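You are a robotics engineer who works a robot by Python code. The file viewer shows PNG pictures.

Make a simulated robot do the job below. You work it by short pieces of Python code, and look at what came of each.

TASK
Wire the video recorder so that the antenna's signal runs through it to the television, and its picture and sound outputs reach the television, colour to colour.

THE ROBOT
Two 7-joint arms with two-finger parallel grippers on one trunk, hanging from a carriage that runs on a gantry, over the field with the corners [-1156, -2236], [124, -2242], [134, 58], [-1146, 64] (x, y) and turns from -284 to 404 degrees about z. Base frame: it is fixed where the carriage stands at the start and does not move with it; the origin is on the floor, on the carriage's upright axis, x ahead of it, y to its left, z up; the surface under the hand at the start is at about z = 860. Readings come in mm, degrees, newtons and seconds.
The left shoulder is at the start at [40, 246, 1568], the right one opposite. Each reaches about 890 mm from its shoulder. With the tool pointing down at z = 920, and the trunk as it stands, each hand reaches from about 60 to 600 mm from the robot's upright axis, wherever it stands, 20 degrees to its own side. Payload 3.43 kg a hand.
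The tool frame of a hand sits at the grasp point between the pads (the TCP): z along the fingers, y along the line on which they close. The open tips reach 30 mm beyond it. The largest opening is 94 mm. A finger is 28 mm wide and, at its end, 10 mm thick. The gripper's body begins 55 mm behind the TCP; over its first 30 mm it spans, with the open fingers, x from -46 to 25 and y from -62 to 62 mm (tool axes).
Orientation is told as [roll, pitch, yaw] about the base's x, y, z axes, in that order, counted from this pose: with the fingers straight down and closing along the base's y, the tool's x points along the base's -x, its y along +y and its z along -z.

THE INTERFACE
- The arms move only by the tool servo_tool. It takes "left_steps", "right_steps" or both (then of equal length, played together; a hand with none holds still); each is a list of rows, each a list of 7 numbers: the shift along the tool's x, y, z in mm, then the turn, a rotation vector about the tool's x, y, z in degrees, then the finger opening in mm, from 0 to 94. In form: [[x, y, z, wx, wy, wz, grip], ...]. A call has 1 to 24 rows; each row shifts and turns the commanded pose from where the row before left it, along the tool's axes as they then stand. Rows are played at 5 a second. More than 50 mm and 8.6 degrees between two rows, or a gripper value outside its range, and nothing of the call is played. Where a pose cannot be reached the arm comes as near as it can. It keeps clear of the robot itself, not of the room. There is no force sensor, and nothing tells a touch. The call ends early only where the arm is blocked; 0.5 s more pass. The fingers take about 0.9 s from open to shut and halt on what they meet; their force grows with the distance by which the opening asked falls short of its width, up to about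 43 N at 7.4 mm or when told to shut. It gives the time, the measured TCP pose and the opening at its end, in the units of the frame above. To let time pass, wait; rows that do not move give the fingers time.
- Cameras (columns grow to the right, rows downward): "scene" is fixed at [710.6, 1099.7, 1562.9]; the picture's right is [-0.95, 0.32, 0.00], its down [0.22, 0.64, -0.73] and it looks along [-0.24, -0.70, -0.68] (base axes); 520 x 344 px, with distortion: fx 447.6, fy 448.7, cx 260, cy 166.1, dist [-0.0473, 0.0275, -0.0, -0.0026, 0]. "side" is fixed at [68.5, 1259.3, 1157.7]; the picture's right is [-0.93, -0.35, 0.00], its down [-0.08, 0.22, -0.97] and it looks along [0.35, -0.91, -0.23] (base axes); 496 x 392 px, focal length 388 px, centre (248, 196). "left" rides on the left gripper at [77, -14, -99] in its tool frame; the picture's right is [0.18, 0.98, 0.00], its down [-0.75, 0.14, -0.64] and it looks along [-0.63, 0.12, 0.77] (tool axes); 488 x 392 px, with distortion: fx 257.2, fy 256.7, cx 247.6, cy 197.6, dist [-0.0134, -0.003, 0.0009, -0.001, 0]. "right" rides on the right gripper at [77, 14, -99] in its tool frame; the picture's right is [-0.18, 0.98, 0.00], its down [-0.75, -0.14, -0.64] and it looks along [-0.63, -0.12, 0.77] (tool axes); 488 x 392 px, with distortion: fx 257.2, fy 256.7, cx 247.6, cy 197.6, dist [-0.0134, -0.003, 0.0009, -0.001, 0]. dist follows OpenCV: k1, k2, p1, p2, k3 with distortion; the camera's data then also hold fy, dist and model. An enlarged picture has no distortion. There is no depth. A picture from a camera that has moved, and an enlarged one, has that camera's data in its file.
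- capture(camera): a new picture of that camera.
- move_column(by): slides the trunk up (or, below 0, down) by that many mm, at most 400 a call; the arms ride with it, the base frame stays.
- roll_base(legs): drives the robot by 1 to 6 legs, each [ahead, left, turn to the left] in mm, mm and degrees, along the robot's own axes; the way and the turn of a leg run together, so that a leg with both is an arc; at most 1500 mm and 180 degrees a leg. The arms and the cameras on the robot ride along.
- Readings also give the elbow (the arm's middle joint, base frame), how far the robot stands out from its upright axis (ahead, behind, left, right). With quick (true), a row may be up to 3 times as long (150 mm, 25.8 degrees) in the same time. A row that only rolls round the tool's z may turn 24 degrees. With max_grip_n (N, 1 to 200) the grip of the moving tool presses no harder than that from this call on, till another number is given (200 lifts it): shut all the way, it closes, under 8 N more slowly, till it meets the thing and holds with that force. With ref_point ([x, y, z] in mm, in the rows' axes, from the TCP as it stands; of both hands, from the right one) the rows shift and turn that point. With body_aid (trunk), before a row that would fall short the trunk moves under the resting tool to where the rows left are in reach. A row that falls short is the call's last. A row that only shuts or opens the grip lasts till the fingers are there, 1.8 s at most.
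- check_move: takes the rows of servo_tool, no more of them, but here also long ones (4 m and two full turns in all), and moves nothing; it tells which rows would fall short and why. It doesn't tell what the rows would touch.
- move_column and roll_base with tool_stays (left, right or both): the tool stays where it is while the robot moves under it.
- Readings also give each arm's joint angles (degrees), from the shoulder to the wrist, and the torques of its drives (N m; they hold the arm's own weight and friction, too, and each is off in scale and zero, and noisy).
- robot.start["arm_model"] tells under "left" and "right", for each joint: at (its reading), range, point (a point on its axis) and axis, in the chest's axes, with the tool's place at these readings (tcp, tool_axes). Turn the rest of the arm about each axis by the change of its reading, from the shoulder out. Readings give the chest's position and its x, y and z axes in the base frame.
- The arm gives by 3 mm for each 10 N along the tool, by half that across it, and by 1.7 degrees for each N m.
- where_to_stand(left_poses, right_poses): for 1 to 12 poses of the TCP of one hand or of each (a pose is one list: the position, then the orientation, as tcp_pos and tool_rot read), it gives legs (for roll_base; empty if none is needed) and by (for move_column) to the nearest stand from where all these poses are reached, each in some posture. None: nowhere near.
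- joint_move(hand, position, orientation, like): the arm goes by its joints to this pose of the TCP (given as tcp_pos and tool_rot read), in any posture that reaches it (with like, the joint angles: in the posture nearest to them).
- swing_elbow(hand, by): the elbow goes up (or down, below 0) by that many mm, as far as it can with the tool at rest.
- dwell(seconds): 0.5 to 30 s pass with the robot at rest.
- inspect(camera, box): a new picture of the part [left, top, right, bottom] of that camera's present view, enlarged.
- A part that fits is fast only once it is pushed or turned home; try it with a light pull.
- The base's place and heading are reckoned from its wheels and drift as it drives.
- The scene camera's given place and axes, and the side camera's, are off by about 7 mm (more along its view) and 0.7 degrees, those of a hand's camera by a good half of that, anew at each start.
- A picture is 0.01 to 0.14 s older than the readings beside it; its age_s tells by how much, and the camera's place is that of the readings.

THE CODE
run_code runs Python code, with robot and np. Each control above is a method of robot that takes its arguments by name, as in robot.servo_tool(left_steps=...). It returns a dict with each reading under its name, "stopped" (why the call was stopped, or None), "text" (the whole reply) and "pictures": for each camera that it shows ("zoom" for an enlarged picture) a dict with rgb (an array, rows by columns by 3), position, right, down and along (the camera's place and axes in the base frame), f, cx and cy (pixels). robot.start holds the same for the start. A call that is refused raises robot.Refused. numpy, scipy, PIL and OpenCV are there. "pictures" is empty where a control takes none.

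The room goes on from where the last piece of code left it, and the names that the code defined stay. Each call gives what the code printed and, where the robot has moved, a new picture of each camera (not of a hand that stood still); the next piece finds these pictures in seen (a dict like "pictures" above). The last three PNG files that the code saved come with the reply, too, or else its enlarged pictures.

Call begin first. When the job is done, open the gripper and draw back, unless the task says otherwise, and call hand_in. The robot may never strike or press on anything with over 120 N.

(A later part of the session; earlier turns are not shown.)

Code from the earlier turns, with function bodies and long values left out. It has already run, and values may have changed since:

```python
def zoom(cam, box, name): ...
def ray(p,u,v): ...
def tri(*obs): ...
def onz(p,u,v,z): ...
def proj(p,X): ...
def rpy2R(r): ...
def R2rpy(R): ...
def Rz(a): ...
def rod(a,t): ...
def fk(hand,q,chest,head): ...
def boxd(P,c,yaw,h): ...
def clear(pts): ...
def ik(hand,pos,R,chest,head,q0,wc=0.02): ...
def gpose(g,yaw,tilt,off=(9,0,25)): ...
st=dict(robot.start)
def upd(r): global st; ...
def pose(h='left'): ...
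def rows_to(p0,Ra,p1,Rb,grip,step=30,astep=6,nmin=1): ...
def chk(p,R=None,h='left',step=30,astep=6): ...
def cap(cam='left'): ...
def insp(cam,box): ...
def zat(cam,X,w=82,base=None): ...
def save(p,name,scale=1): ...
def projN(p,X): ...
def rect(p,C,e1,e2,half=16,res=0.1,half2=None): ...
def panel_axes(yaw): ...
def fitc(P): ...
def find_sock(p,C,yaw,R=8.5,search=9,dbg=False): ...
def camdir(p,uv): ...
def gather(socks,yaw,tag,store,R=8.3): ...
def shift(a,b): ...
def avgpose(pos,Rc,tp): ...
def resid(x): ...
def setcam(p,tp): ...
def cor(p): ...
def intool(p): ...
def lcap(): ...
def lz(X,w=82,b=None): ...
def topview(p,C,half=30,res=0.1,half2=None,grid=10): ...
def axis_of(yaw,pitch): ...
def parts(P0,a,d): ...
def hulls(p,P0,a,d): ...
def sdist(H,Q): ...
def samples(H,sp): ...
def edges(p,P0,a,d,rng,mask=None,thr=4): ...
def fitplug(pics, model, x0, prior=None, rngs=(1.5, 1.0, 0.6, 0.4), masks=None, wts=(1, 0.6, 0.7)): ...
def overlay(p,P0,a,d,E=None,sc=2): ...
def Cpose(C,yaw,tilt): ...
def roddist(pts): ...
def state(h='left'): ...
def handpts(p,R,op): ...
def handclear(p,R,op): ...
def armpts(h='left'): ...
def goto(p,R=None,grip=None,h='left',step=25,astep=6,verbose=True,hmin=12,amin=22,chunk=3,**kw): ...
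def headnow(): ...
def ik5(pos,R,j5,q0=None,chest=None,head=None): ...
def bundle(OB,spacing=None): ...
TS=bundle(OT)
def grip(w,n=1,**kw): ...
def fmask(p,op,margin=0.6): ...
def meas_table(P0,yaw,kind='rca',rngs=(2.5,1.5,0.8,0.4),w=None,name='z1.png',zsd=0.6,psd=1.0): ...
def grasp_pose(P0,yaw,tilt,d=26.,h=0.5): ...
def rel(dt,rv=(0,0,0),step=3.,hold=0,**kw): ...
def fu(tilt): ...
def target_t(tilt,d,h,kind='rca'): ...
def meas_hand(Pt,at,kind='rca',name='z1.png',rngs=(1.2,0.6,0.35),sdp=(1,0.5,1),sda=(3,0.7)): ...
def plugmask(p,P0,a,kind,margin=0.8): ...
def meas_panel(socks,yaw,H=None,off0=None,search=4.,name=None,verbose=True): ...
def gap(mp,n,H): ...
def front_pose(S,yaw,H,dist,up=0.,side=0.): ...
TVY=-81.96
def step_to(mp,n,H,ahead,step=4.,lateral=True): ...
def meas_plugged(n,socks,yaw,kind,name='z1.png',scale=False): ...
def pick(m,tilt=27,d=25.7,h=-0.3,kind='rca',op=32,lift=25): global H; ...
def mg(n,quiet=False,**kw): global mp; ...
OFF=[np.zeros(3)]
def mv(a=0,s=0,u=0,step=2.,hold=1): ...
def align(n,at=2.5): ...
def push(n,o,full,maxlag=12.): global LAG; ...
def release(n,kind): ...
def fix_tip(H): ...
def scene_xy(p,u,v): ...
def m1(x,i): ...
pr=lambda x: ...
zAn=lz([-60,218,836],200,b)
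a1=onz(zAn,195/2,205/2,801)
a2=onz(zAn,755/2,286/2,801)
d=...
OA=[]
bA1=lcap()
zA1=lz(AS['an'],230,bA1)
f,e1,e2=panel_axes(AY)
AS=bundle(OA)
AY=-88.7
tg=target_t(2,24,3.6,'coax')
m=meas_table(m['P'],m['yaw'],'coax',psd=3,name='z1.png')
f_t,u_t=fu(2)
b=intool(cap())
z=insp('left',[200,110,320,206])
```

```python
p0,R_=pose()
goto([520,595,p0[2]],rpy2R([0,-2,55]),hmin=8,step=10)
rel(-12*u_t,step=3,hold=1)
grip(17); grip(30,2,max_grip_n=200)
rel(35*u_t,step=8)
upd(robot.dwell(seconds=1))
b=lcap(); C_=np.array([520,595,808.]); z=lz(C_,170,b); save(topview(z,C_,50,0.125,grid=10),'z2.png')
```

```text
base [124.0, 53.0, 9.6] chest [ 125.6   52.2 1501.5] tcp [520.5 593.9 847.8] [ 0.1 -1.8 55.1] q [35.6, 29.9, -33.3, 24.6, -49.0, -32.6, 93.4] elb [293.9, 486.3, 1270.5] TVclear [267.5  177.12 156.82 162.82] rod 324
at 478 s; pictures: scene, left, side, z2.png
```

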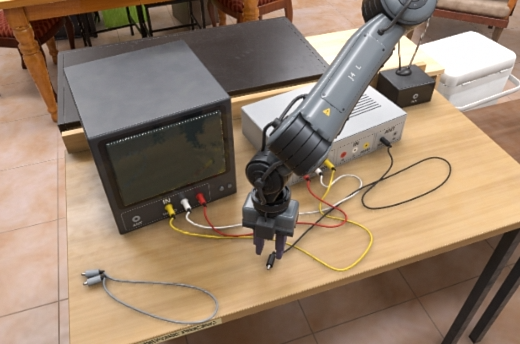

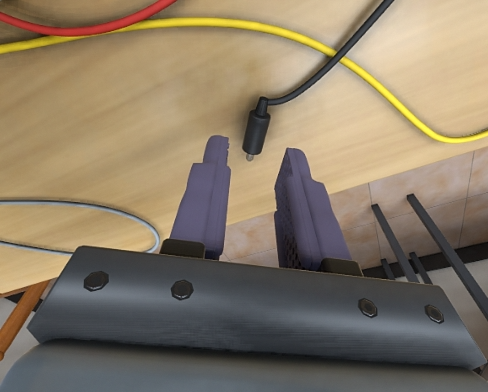

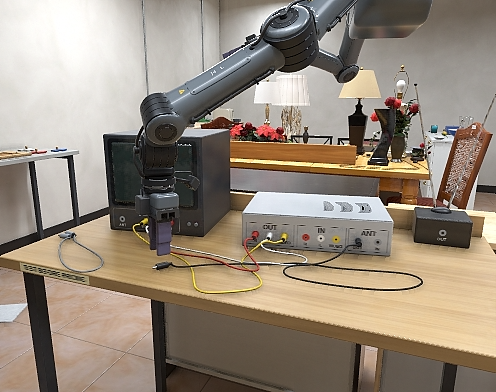

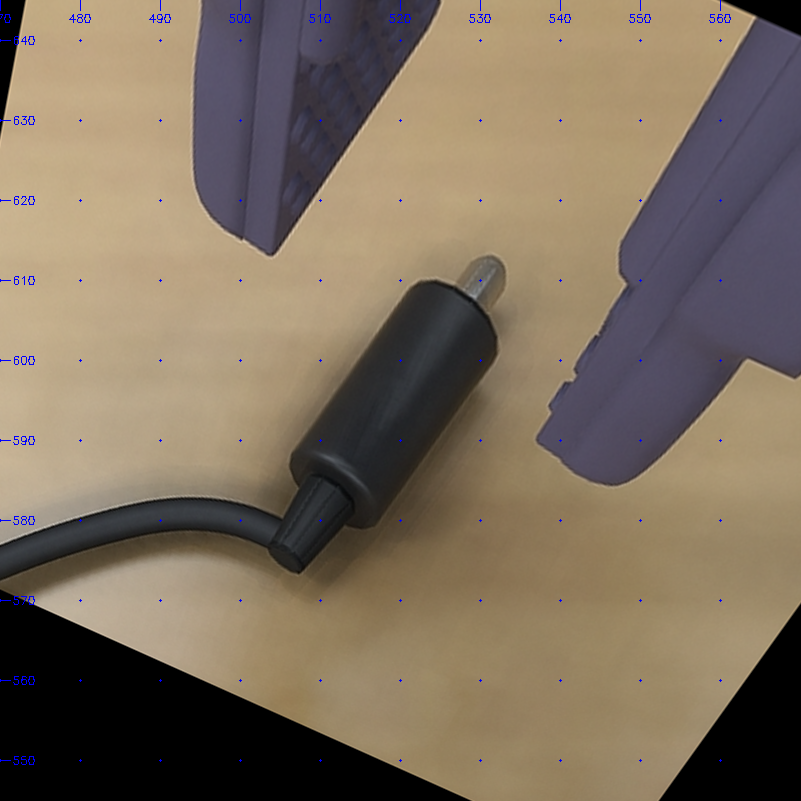

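```python
m=meas_table([527.2,605.2,808],54,'coax',name=None)
goto(*grasp_pose(m['P'],m['yaw'],27,h=35))
m=meas_table(m['P'],m['yaw'],'coax',name=None)
H=pick(m,kind='coax',op=32,lift=25)
goto([560,570,880],rpy2R([0,-27,-10]),step=12)
r=upd(robot.roll_base(legs=[[0,0,-42]],tool_stays='left')); state()
r=upd(robot.move_column(by=-95,tool_stays='left')); state()
```

```text
plug [526.72 604.92 807.67  54.34   1.27] n 191 med 0.043 sd [0.09 0.19 0.34 0.18 0.68] | tool [-9.97  1.54 62.67] tilt -0.62 yawoff -0.89
base [124.0, 53.0, 9.6] chest [ 124.8   51.7 1499.4] tcp [510.7 582.9 867.8] [ -0.2 -26.8  54.5] q [16.2, 44.0, -45.5, 68.6, -21.5, -45.2, 107.5] elb [177.4, 535.1, 1252.7] TVclear [363.93 138.17  97.26 103.26] rod 314
plug [526.44 604.87 807.21  54.36   0.78] n 166 med 0.027 sd [0.2  0.36 0.3  0.16 0.47] | tool [ 2.98  0.62 66.21] tilt -26.07 yawoff -0.05
base [124.0, 53.0, 9.6] chest [ 124.6   51.7 1499.4] tcp [511.3 582.1 843.4] [ -0.1 -27.4  54.5] q [17.3, 41.0, -47.9, 62.4, -17.1, -42.4, 104.5] elb [187.4, 518.2, 1246.4] TVclear [347.39 132.72  97.09 103.09] rod 309
plug [526.81 603.7  807.42  54.32   1.17] n 150 med 0.042 sd [0.23 0.41 0.25 0.18 0.44] | tool [-7.76  0.43 44.5 ] tilt -26.21 yawoff -0.05
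plug [527.04 605.08 807.84  54.37   1.07] n 148 med 0.042 sd [0.26 0.45 0.24 0.18 0.42] | tool [-11.86  -0.18  35.95] tilt -26.27 yawoff -0.06
 residual f,y,u 0.04026342554027269 -0.17710769587691264 -0.7761855544751506
plug [526.41 604.75 807.29  54.49   0.63] n 144 med 0.037 sd [0.25 0.44 0.23 0.19 0.41] | tool [-11.93  -0.05  34.56] tilt -26.75 yawoff 0.07
in hand [-11.64   0.1   34.65  26.89   0.15] n 64 med 0.039 sd [0.49 0.22 0.63 0.55 0.39] tip [-19.71   0.13  38.74] open 12.4
 tip used [-20.49   0.2   39.89] corr f,s,u [ 1.22 -0.15 -0.67]
base [124.0, 53.0, 9.6] chest [ 124.6   53.2 1502.1] tcp [559.4 569.6 879.3] [  0.2 -27.1 -10. ] q [30.5, 47.8, -62.7, 56.5, -27.0, -4.1, 58.7] elb [220.2, 553.4, 1299.9] TVclear [359.13 182.46 161.33 158.32] rod 332
base [125.1, 52.6, -32.1] chest [ 124.6   53.2 1502.3] tcp [558.  572.6 877.9] [ -0.2 -27.  -10.1] q [-28.2, 75.3, -63.9, 70.6, 28.7, -1.2, 107.0] elb [424.6, 535.4, 1395.7] TVclear [316.52 182.82 165.34 162.02] rod 402
base [125.1, 52.6, -32.1] chest [ 125.3   51.4 1408.3] tcp [557.8 572.4 878.2] [ -0.2 -27.  -10.1] q [-34.7, 93.0, -68.7, 89.0, 38.3, -7.4, 112.9] elb [469.0, 528.3, 1392.5] TVclear [291.52 185.46 163.01 159.7 ] rod 337
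at 498 s; pictures: scene, right, left, side, z1.png, z2.png
```

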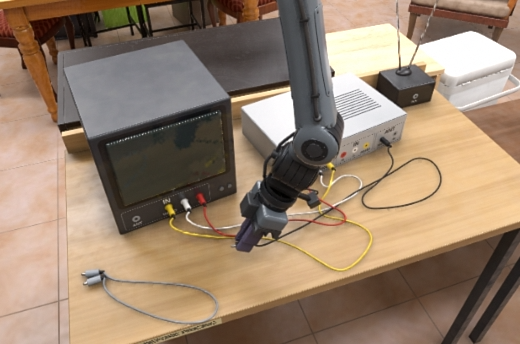

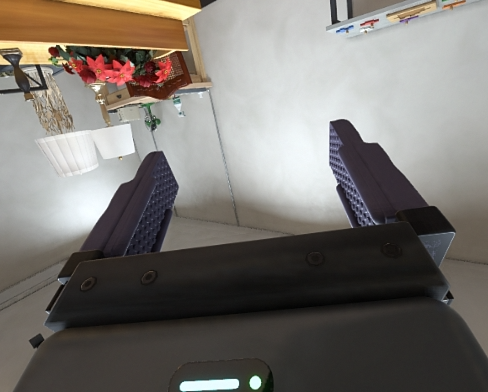

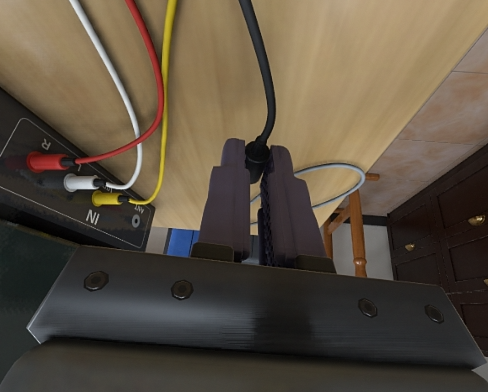

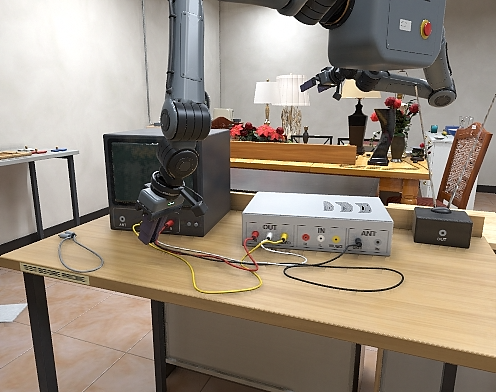

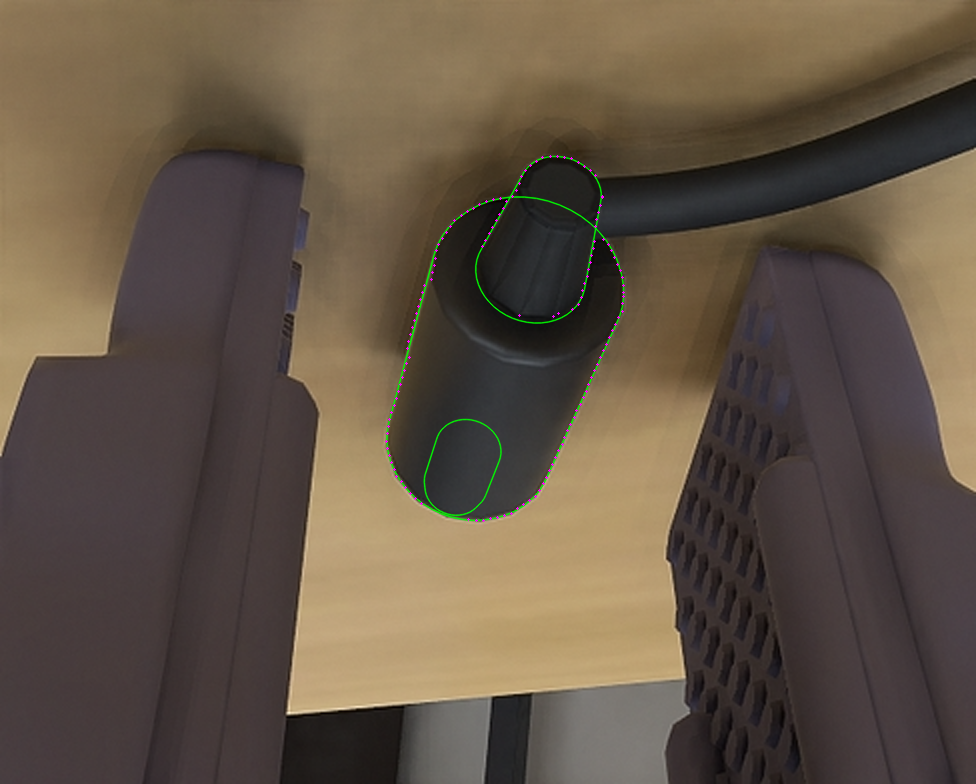

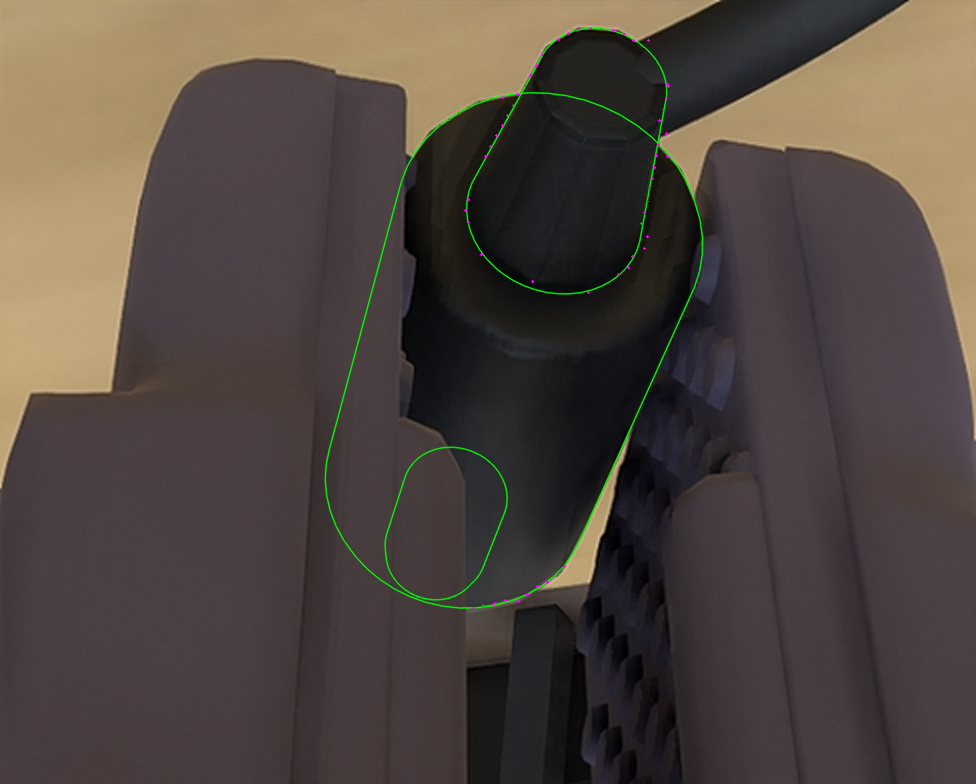

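```python
goto([660,540,895],rpy2R([0,-27,-45]),step=12)
goto(*front_pose(TS['tA'],TVY,H,55,up=22),step=12)
goto(*front_pose(TS['tA'],TVY,H,20),step=10)
CUR=(TS,TVY); OFF[0]=np.zeros(3); mg('tA',name='z1.png',search=6)
H2=meas_hand(H['Pt'],H['at'],'coax',name='z2.png')
z=insp('scene',[120,120,480,320]); save(z,'z3.png',2)
```

```text
base [125.1, 52.6, -32.1] chest [ 125.3   51.4 1408.2] tcp [659.6 539.6 894.3] [  0.2 -26.8 -44.8] q [-27.9, 92.9, -57.4, 75.8, 23.2, 20.4, 86.5] elb [477.7, 519.8, 1389.8] TVclear [289.23 167.67 155.74 141.92] rod 337
base [125.2, 52.5, -32.1] chest [ 125.4   51.3 1408.3] tcp [749.1 508.6 885.5] [ -0.3 -27.2 -82.3] q [28.8, 71.0, -76.3, 34.4, -39.5, 50.8, 14.8] elb [517.1, 465.9, 1288.0] TVclear [177.09 104.11 111.11 109.13] rod 337
base [125.1, 52.6, -32.1] chest [ 125.3   51.4 1408.2] tcp [752.7 470.  862.1] [  0.1 -26.8 -81.8] q [26.1, 69.5, -70.6, 39.0, -38.6, 43.6, 17.1] elb [514.2, 461.0, 1280.6] TVclear [168.08  69.83  76.54  71.42] rod 337
  gap [18.96 -0.75  0.33] ang [-0.18 -0.14] off [ 0.24 -0.63 -0.63] tq2,6 19.6 0.49
in hand [-11.67   0.13  34.84  26.55   0.31] n 72 med 0.047 sd [0.48 0.23 0.62 0.58 0.41] tip [-19.76   0.18  38.89] open 12.4
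at 506 s; pictures: scene, left, side, z1.png, z2.png, z3.png
```

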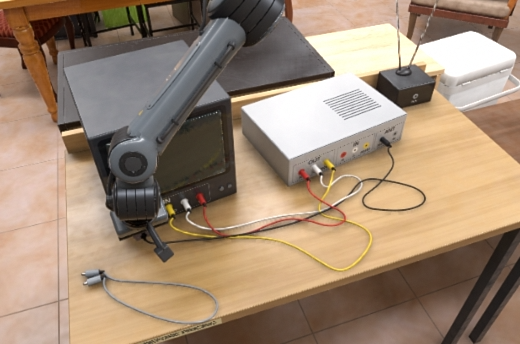

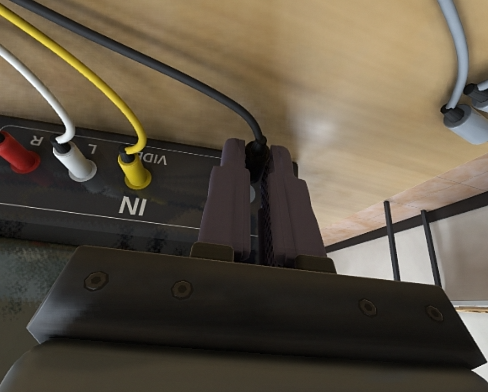

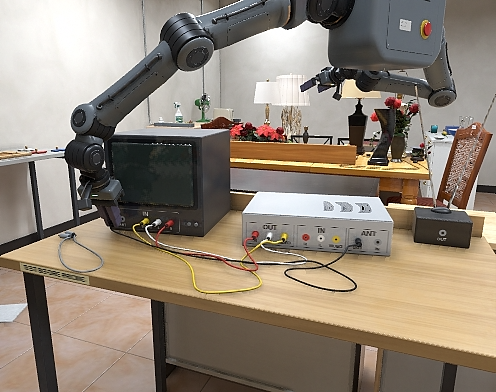

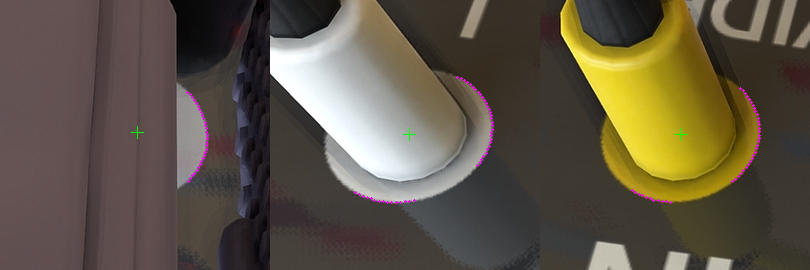

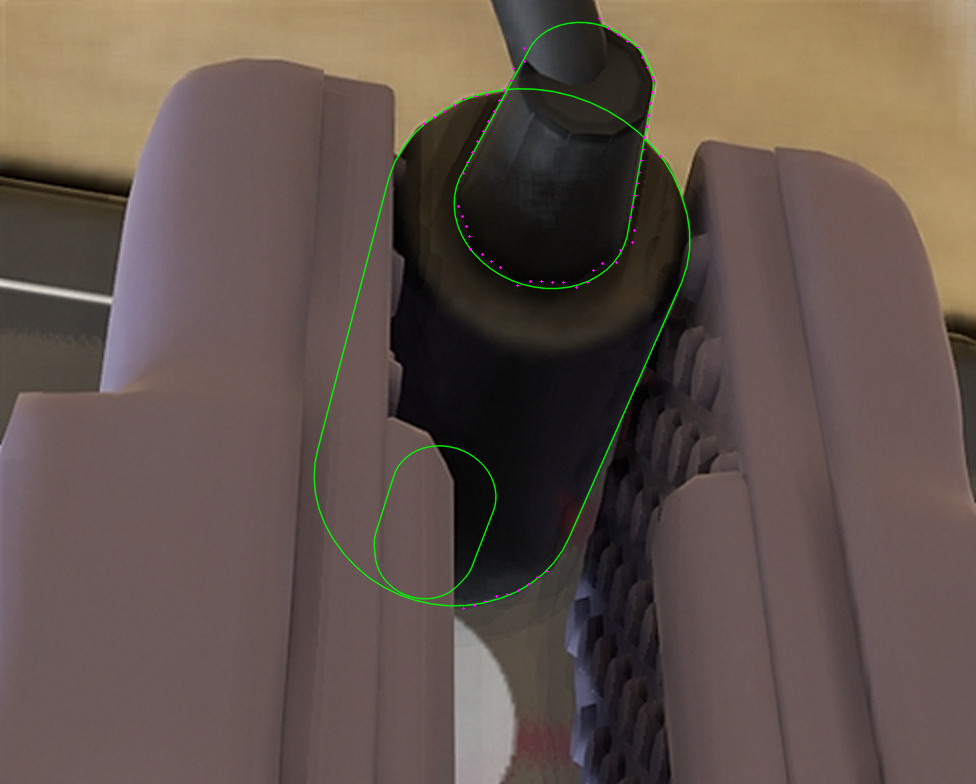

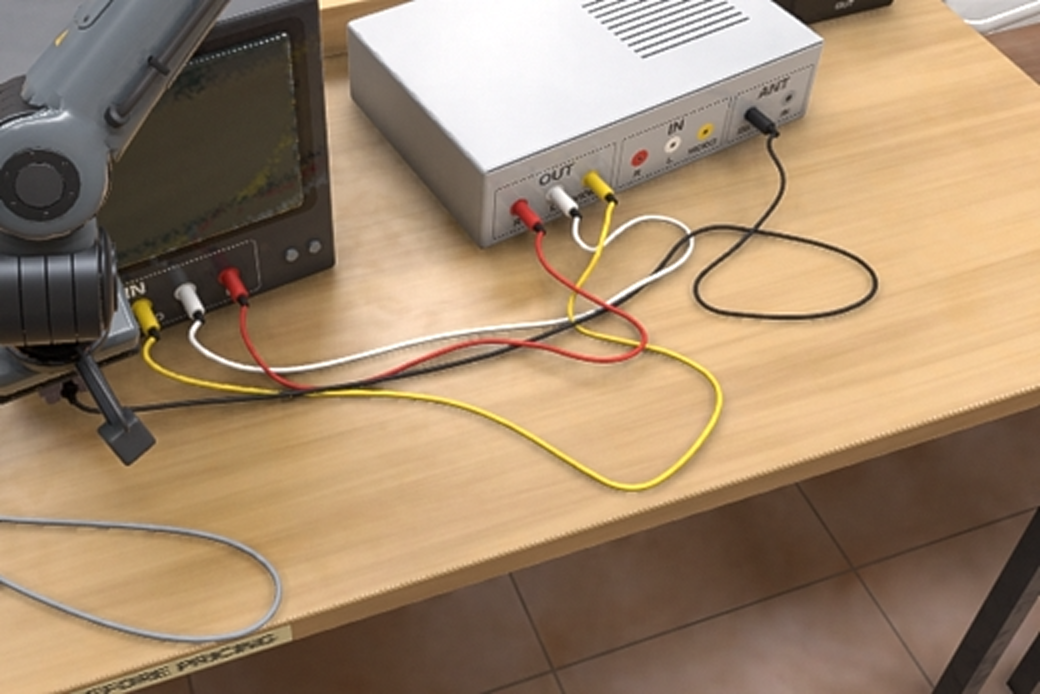

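```python
o=align('tA'); mg('tA',name='z2.png'); ok=push('tA',o,9.05,maxlag=13.5)
H2=meas_hand(H['Pt'],H['at'],'coax',name='z1.png')
```

```text
gap [19.05 -0.78  0.28] ang [-0.22 -0.14] off [ 0.27 -0.68 -0.66] tq2,6 19.6 0.49
  gap [ 8.25  0.41 -0.57] ang [-0.25 -0.14] off [ 0.7  -0.84  0.04] tq2,6 19.71 0.4
  gap [2.49 0.24 0.22] ang [-0.4  -0.09] off [-0.   -0.44 -0.45] tq2,6 19.01 0.32
  gap [2.61 0.29 0.19] ang [-0.34 -0.15] off [-0.02 -0.43 -0.45] tq2,6 19.31 0.37
  gap [2.61 0.27 0.2 ] ang [-0.34 -0.15] off [-0.01 -0.43 -0.45] tq2,6 19.62 0.36
  gap [2.65 0.28 0.18] ang [-0.34 -0.15] off [-0.01 -0.41 -0.46] tq2,6 18.87 0.39
  gap [2.62 0.26 0.2 ] ang [-0.34 -0.15] off [ 0.   -0.43 -0.44] tq2,6 19.44 0.35
  gap [ 2.55  0.3  -0.76] ang [-0.33 -0.1 ] off [ 0.4  -0.79 -0.33] tq2,6 19.35 0.46
  gap [ 2.71  0.22 -0.7 ] ang [-0.34 -0.1 ] off [ 0.45 -0.82 -0.36] tq2,6 18.86 0.37
  gap [ 2.74  0.23 -0.71] ang [-0.35 -0.1 ] off [ 0.44 -0.84 -0.37] tq2,6 18.86 0.37
cmd 1.7  gap [ 1.21 -0.4   0.6 ] ang [-0.2  -0.08] off [ 0.71 -0.42 -0.77] tq2,6 19.37 0.3
cmd 0.7  gap [0.09 0.11 0.53] ang [-0.33 -0.15] off [ 0.44 -1.37 -0.61] tq2,6 18.68 0.31
cmd -0.3  gap [-0.4  -0.01  0.2 ] ang [-0.4  -0.16] off [ 0.66 -0.93 -0.35] tq2,6 17.96 0.42
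cmd -1.3  gap [-1.31 -0.03  0.01] ang [-0.38 -0.27] off [-0.79 -1.11  0.4 ] tq2,6 18.02 0.74
cmd -2.3  gap [-1.65 -0.03  0.13] ang [-0.39 -0.18] off [-0.74 -1.    0.39] tq2,6 16.53 0.69
cmd -3.8  gap [-2.48 -0.02  0.06] ang [-0.42 -0.38] off [ 0.43 -1.02 -1.  ] tq2,6 17.1 1.08
cmd -5.3  gap [-2.7   0.02  0.14] ang [-0.39 -0.36] off [ 0.43 -1.03 -0.97] tq2,6 15.98 1.02
cmd -6.8  gap [-3.91 -0.04  0.24] ang [-0.44 -0.53] off [-0.95  0.16  0.19] tq2,6 15.07 1.38
cmd -8.3  gap [-4.16  0.    0.19] ang [-0.42 -0.67] off [-0.07 -0.39 -0.07] tq2,6 14.42 1.37
cmd -9.8  gap [-4.41  0.04  0.11] ang [-0.5  -0.79] off [-0.27 -0.47 -0.18] tq2,6 14.6 1.75
cmd -11.3  gap [-4.74  0.06  0.08] ang [-0.59 -0.87] off [ 0.16 -1.   -0.32] tq2,6 13.33 1.82
cmd -12.8  gap [-5.49  0.01  0.19] ang [-0.55 -1.02] off [-0.28 -0.54 -0.89] tq2,6 13.08 2.25
cmd -14.3  gap [-9.47  0.12  0.1 ] ang [-0.48 -0.77] off [ 0.52 -0.73 -0.36] tq2,6 13.7 1.82
cmd -15.8  gap [-9.49  0.13  0.06] ang [-0.54 -0.92] off [ 0.52 -0.73 -0.41] tq2,6 13.28 2.2
cmd -17.3  gap [-9.53  0.12  0.11] ang [-0.53 -1.09] off [ 0.12 -0.34 -0.24] tq2,6 12.76 2.37
HOME
in hand [-11.74   0.18  34.9   25.91   0.25] n 73 med 0.052 sd [0.48 0.21 0.61 0.56 0.4 ] tip [-19.88   0.22  38.86] open 12.4
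at 520 s; pictures: scene, left, side, z2.png, z1.png
```

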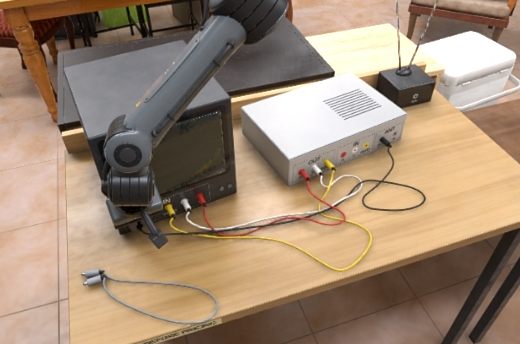

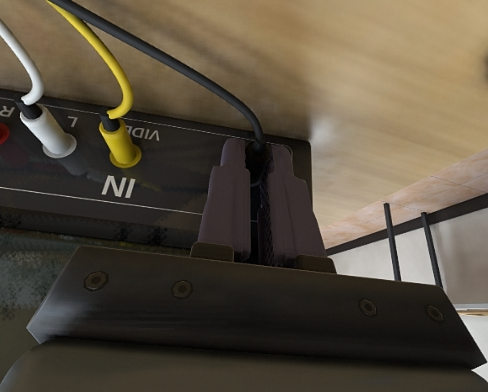

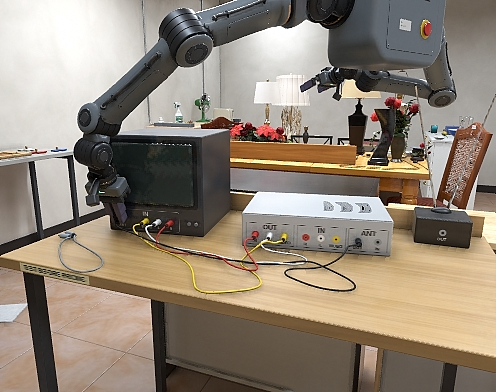

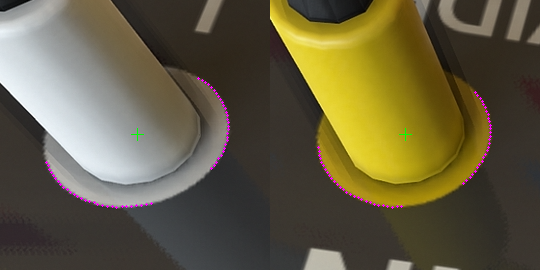

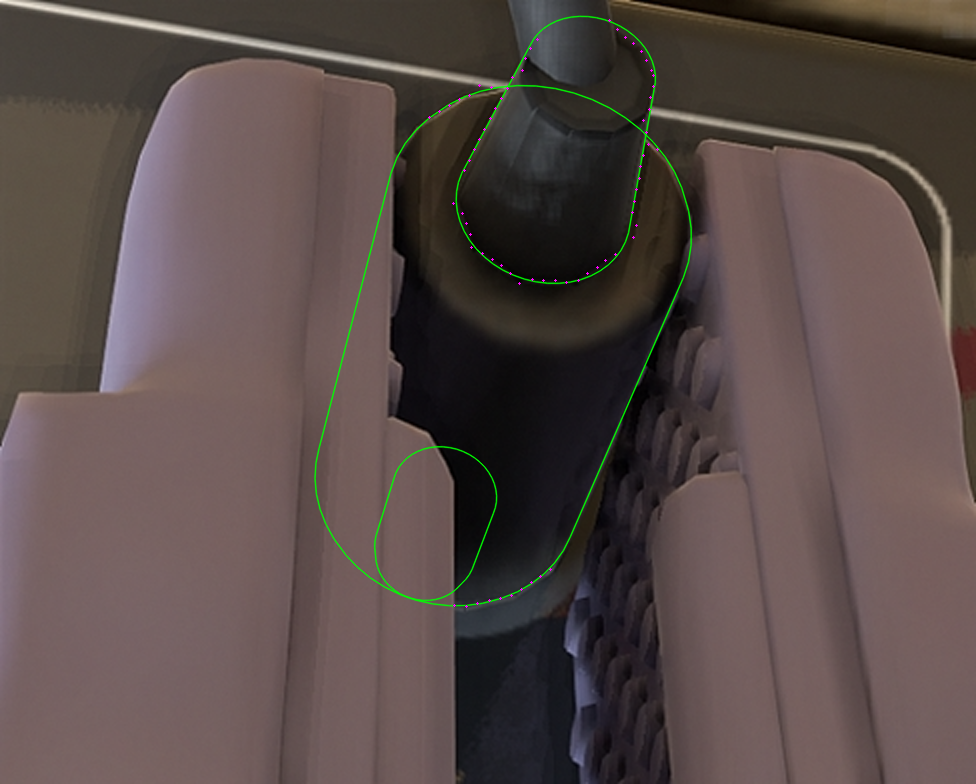

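```python
release('tA','coax'); meas_plugged('tA',TS,TVY,'coax')
goto([770,540,930],rpy2R([0,-22,-40]),grip=80)
goto([815,540,905],rpy2R([0,-15,0]))
b=lcap(); C_=np.array([850,530,808.]); z=lz(C_,190,b); save(topview(z,C_,60,0.15,grid=10),'z2.png')
zs0=zat('side',TS['tV']+[20,20,0],80); save(zs0,'z3.png',2)
```

```text
gap [-9.6   0.11  0.09] ang [-0.29 -0.19] off [ 0.49 -0.7  -1.01] tq2,6 15.89 0.57
  gap [-9.57  0.11  0.01] ang [-0.27  0.  ] off [-0.07 -0.81 -0.43] tq2,6 17.47 0.19
tA body gap to panel, side, up, yaw, pitch [-0.57  0.05  0.09  0.38  1.4 ] 159 med 0.071 [0.29 0.07 0.14 0.17 0.44]
base [125.1, 52.5, -32.1] chest [ 126.1   52.2 1406.8] tcp [770.  540.4 931.5] [ -0.1 -21.9 -40. ] q [-3.4, 88.5, -51.0, 63.4, -15.6, 27.4, 75.0] elb [484.9, 516.8, 1373.5] TVclear [272.23 140.82 129.49 115.18] rod 336
base [125.1, 52.5, -32.1] chest [ 126.    52.4 1406.8] tcp [814.2 541.8 904.5] [  0.  -15.1  -0.1] q [15.8, 74.1, -44.6, 47.7, -43.6, 6.3, 91.5] elb [501.7, 482.3, 1305.6] TVclear [197.48  94.7   74.04  76.04] rod 336
at 534 s; pictures: scene, left, side, z1.png, z2.png, z3.png
```

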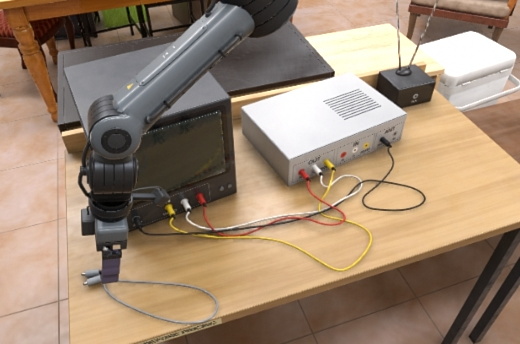

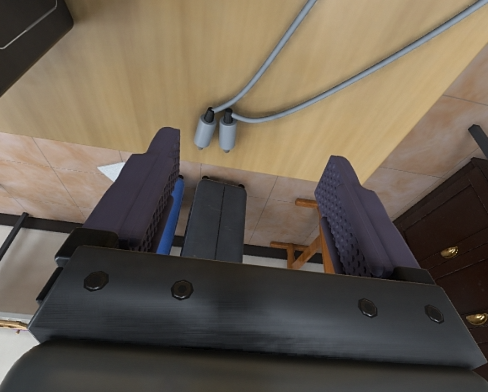

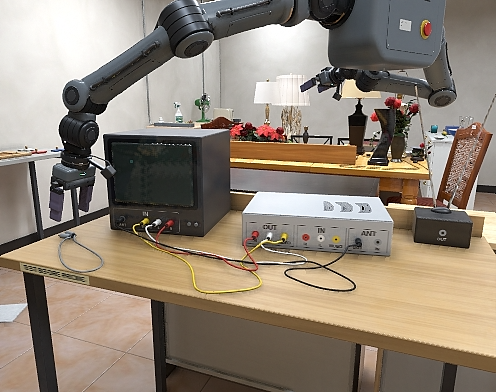

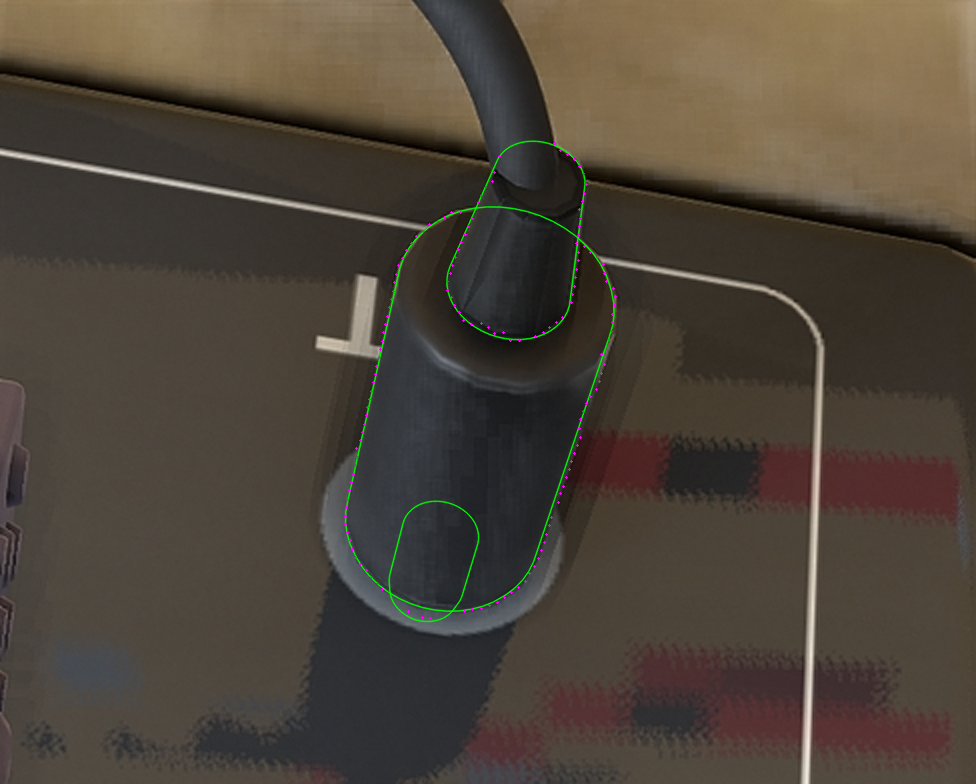

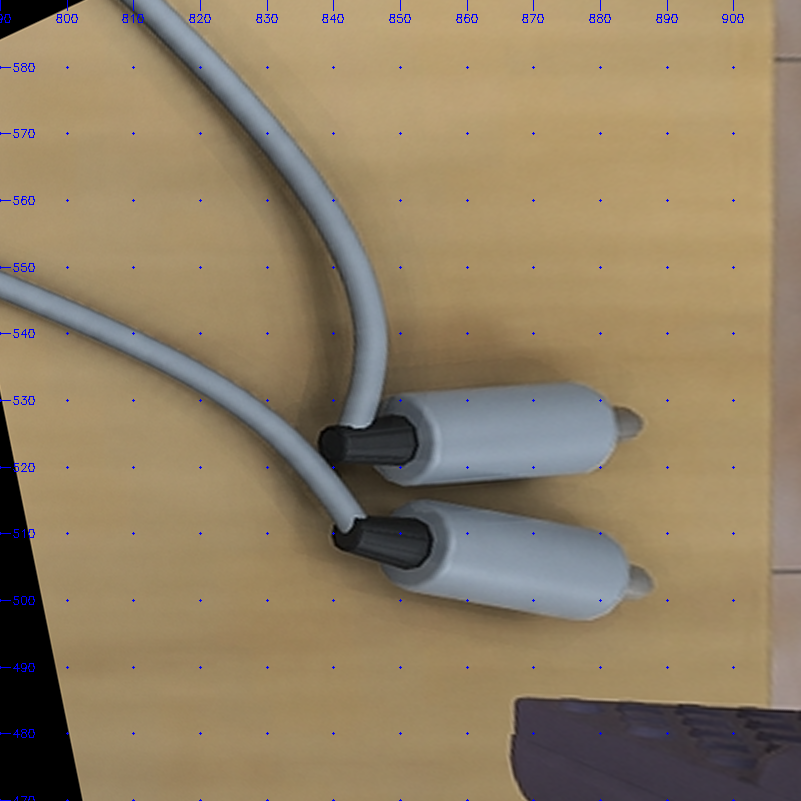

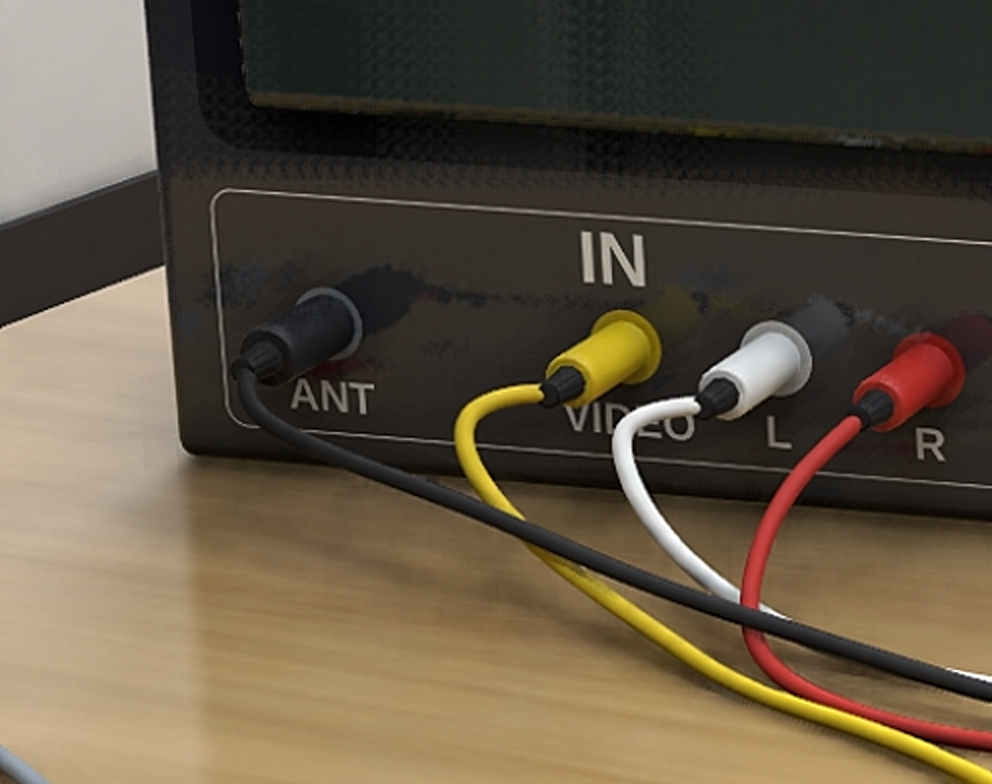

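```python
goto([735,575,900],rpy2R([0,-5,-20]),grip=60)
b=lcap(); C_=np.array([745,585,803.2]); z=lz(C_,300,b); save(topview(z,C_,100,0.25,grid=20),'z2.png')
```

```text
base [125.1, 52.6, -32.1] chest [ 126.4   51.1 1407.5] tcp [735.8 572.6 899.7] [  0.2  -5.1 -19.5] q [6.7, 81.0, -49.1, 54.3, -44.1, 16.1, 78.3] elb [489.9, 506.4, 1332.6] TVclear [235.13 120.74 116.34 119.19] rod 337
at 535 s; pictures: scene, left, side, z2.png
```

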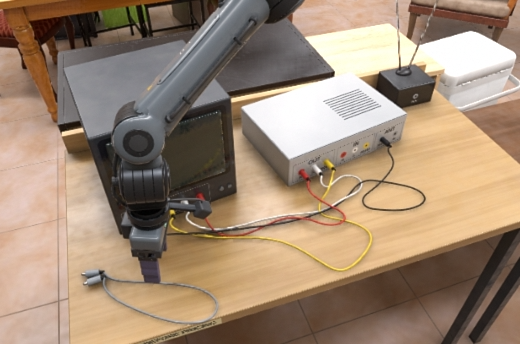

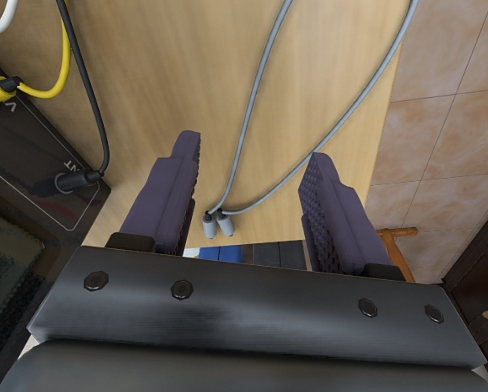

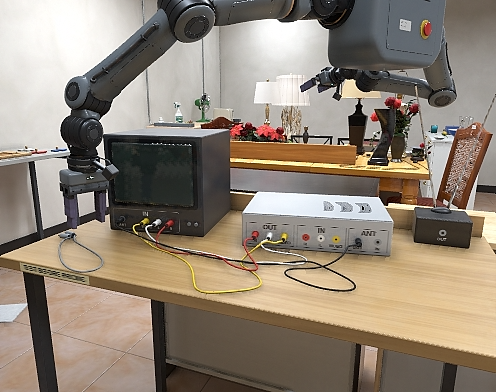

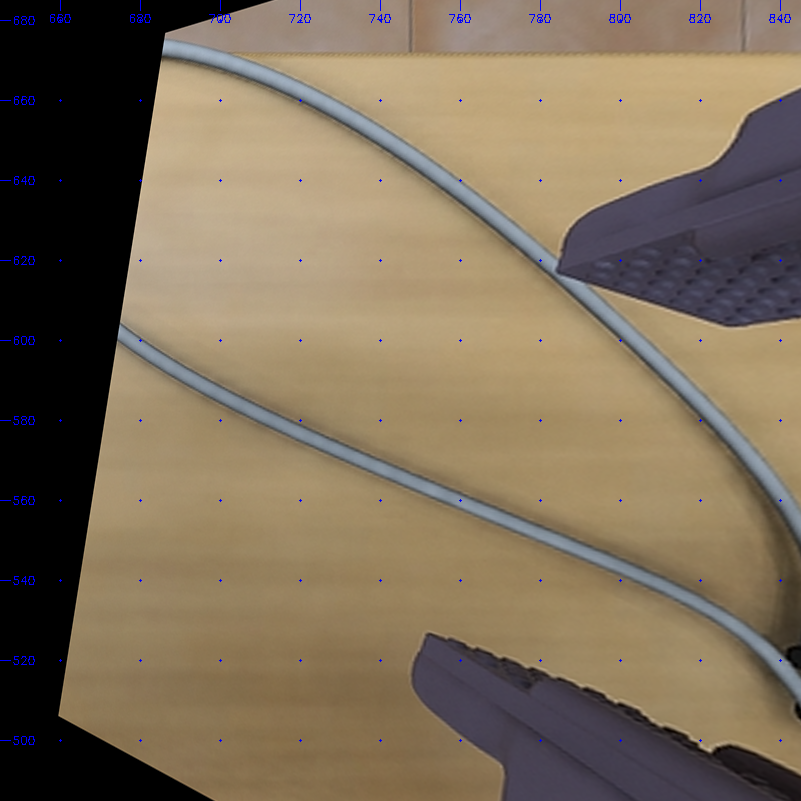

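```python
a=axis_of(-21,0); Cc=np.array([748,565,0.])-14*a
goto(*Cpose([Cc[0],Cc[1],812],-21,2),grip=24,hmin=8,step=12)
b=lcap(); z=lz([748,565,803],100,b); save(topview(z,np.array([748,565,803.2]),30,0.1),'z1.png')
pp,R=b['tool']; cz=(pp+R@np.array([14,0,30.]))[2]; print(cz)
f_t,u_t=fu(2); rel(-(cz-800.5)*u_t,hold=1); print(pose()[0],st['left_joint torques'])
grip(10,1,max_grip_n=20); print(grip(0,3))
rel(20*u_t,step=5); print(st['left_opening'])
z=insp('left',[180,90,340,218]); save(z,'z2.png',2)
```

```text
base [125.2, 52.5, -32.1] chest [ 125.2   51.1 1406.3] tcp [746.5 565.4 841.3] [ -0.1  -2.2 -21.6] q [29.2, 62.8, -65.1, 22.7, -52.0, 18.9, 60.7] elb [523.7, 435.1, 1255.5] TVclear [134.22  76.83  85.87 108.17] rod 335
811.2881359651951
[746.4 565.7 830.7] [7.86, 18.33, 2.4, -3.58, -0.02, -0.1, -0.14]
3.7
3.7
at 542 s; pictures: scene, left, side, z1.png, z2.png
```

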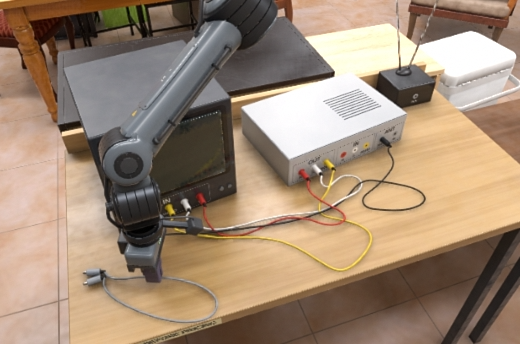

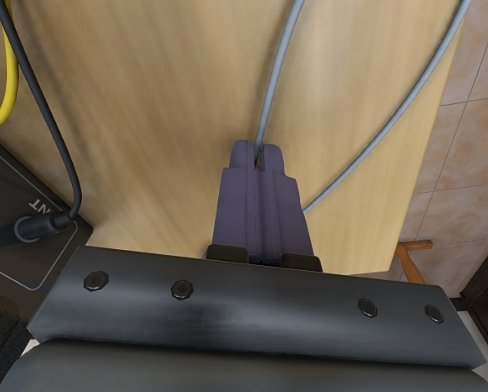

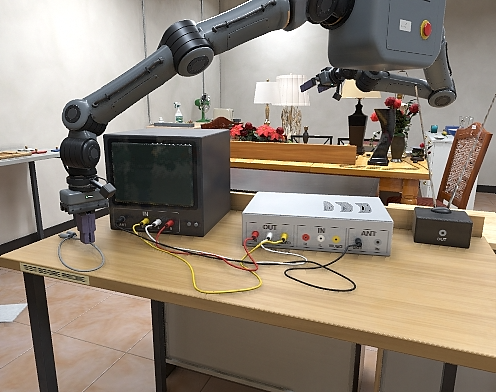

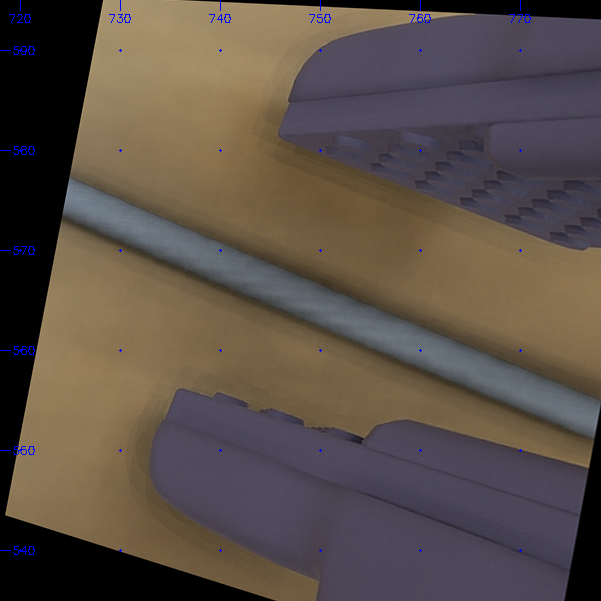

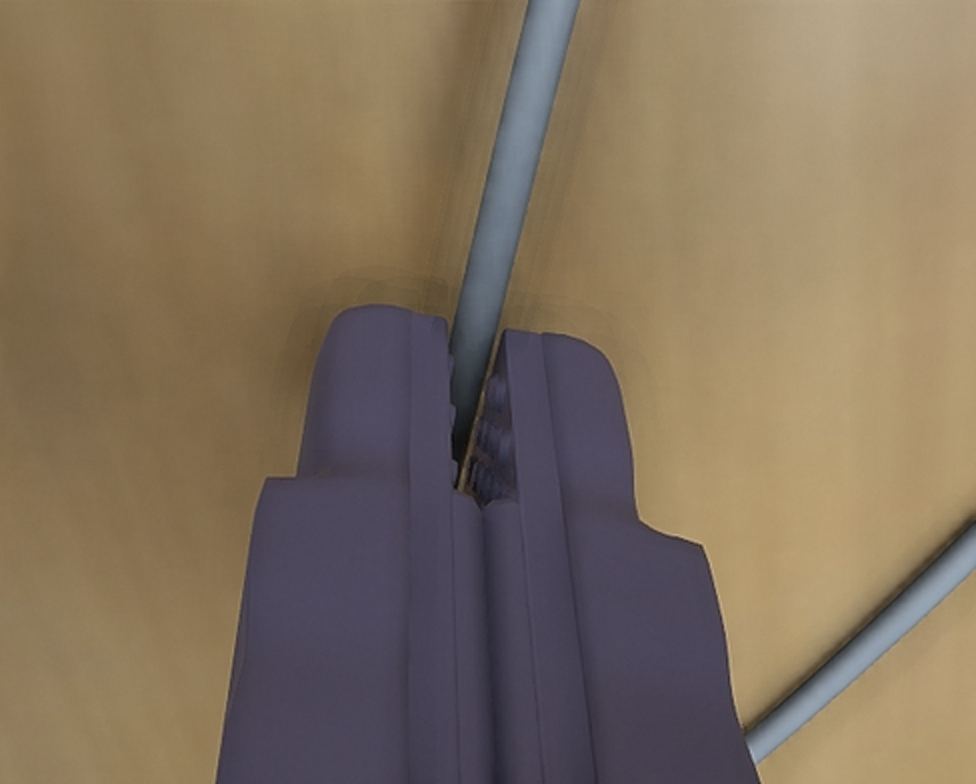

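```python
z=insp('side',[45,205,125,280]); save(z,'z1.png',2)
```

```text
at 542 s; pictures: z1.png
```

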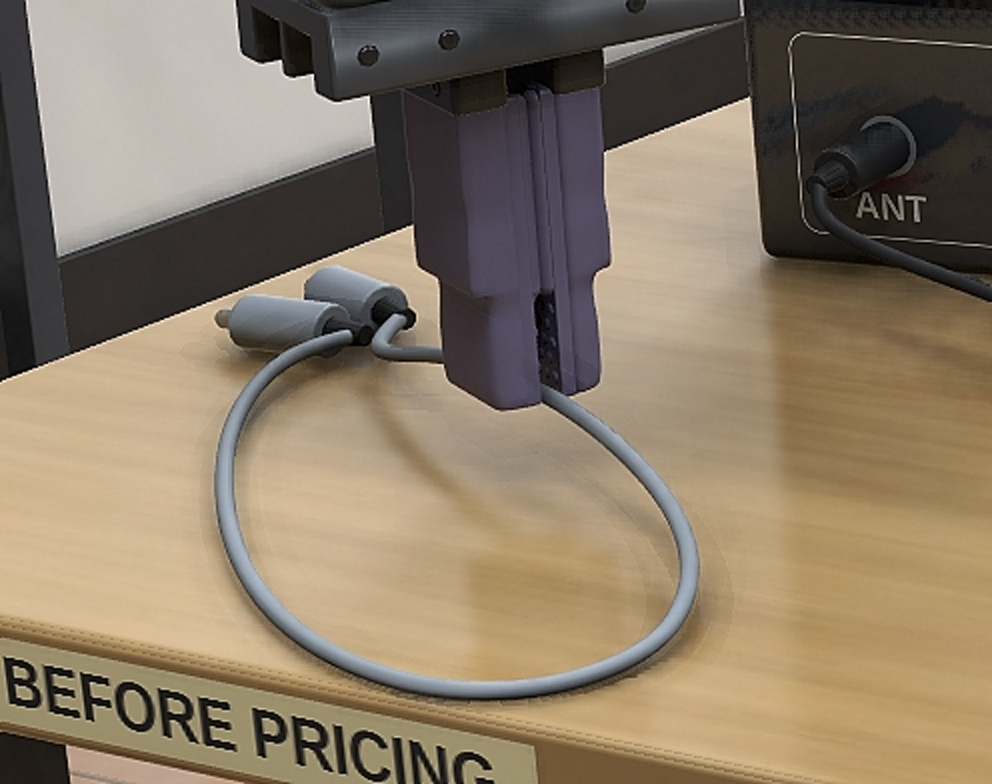

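```python
p0,_=pose()
goto([700,535,p0[2]],rpy2R([0,-2,-12]),hmin=8,step=8)
goto([640,555,p0[2]],rpy2R([0,-2,-5]),hmin=8,step=8)
rel(-17*u_t,step=4,hold=1)
grip(12); grip(30,2,max_grip_n=200)
rel(40*u_t,step=10)
goto([730,560,915],rpy2R([0,-12,0]),grip=70)
b=lcap(); C_=np.array([790,560,808.]); z=lz(C_,300,b); save(topview(z,C_,110,0.275,grid=20),'z2.png')
z=insp('scene',[60,200,280,344]); save(z,'z1.png',2)
```

```text
base [125.1, 52.6, -32.1] chest [ 125.    51.2 1406.5] tcp [700.4 534.7 852.2] [ -0.2  -2.  -11.8] q [4.8, 78.7, -52.0, 61.3, -40.6, 10.0, 92.2] elb [485.9, 500.3, 1317.4] TVclear [220.64  70.93  72.71  82.83] rod 335
base [125.1, 52.6, -32.1] chest [ 125.1   51.1 1406.5] tcp [640.3 553.9 850.5] [ 0.1 -1.9 -4.8] q [-9.3, 86.5, -54.4, 73.4, -25.0, 10.6, 109.6] elb [478.3, 520.5, 1359.2] TVclear [262.17  95.09  99.17 110.38] rod 335
base [125.2, 52.6, -32.1] chest [ 125.    51.1 1406.5] tcp [731.2 560.7 914.4] [  0.3 -11.7  -0.3] q [-6.2, 91.2, -50.0, 72.0, -24.4, 11.2, 114.2] elb [483.3, 515.3, 1389.3] TVclear [283.51 120.24 103.98 104.34] rod 335
at 555 s; pictures: scene, left, side, z2.png, z1.png
```

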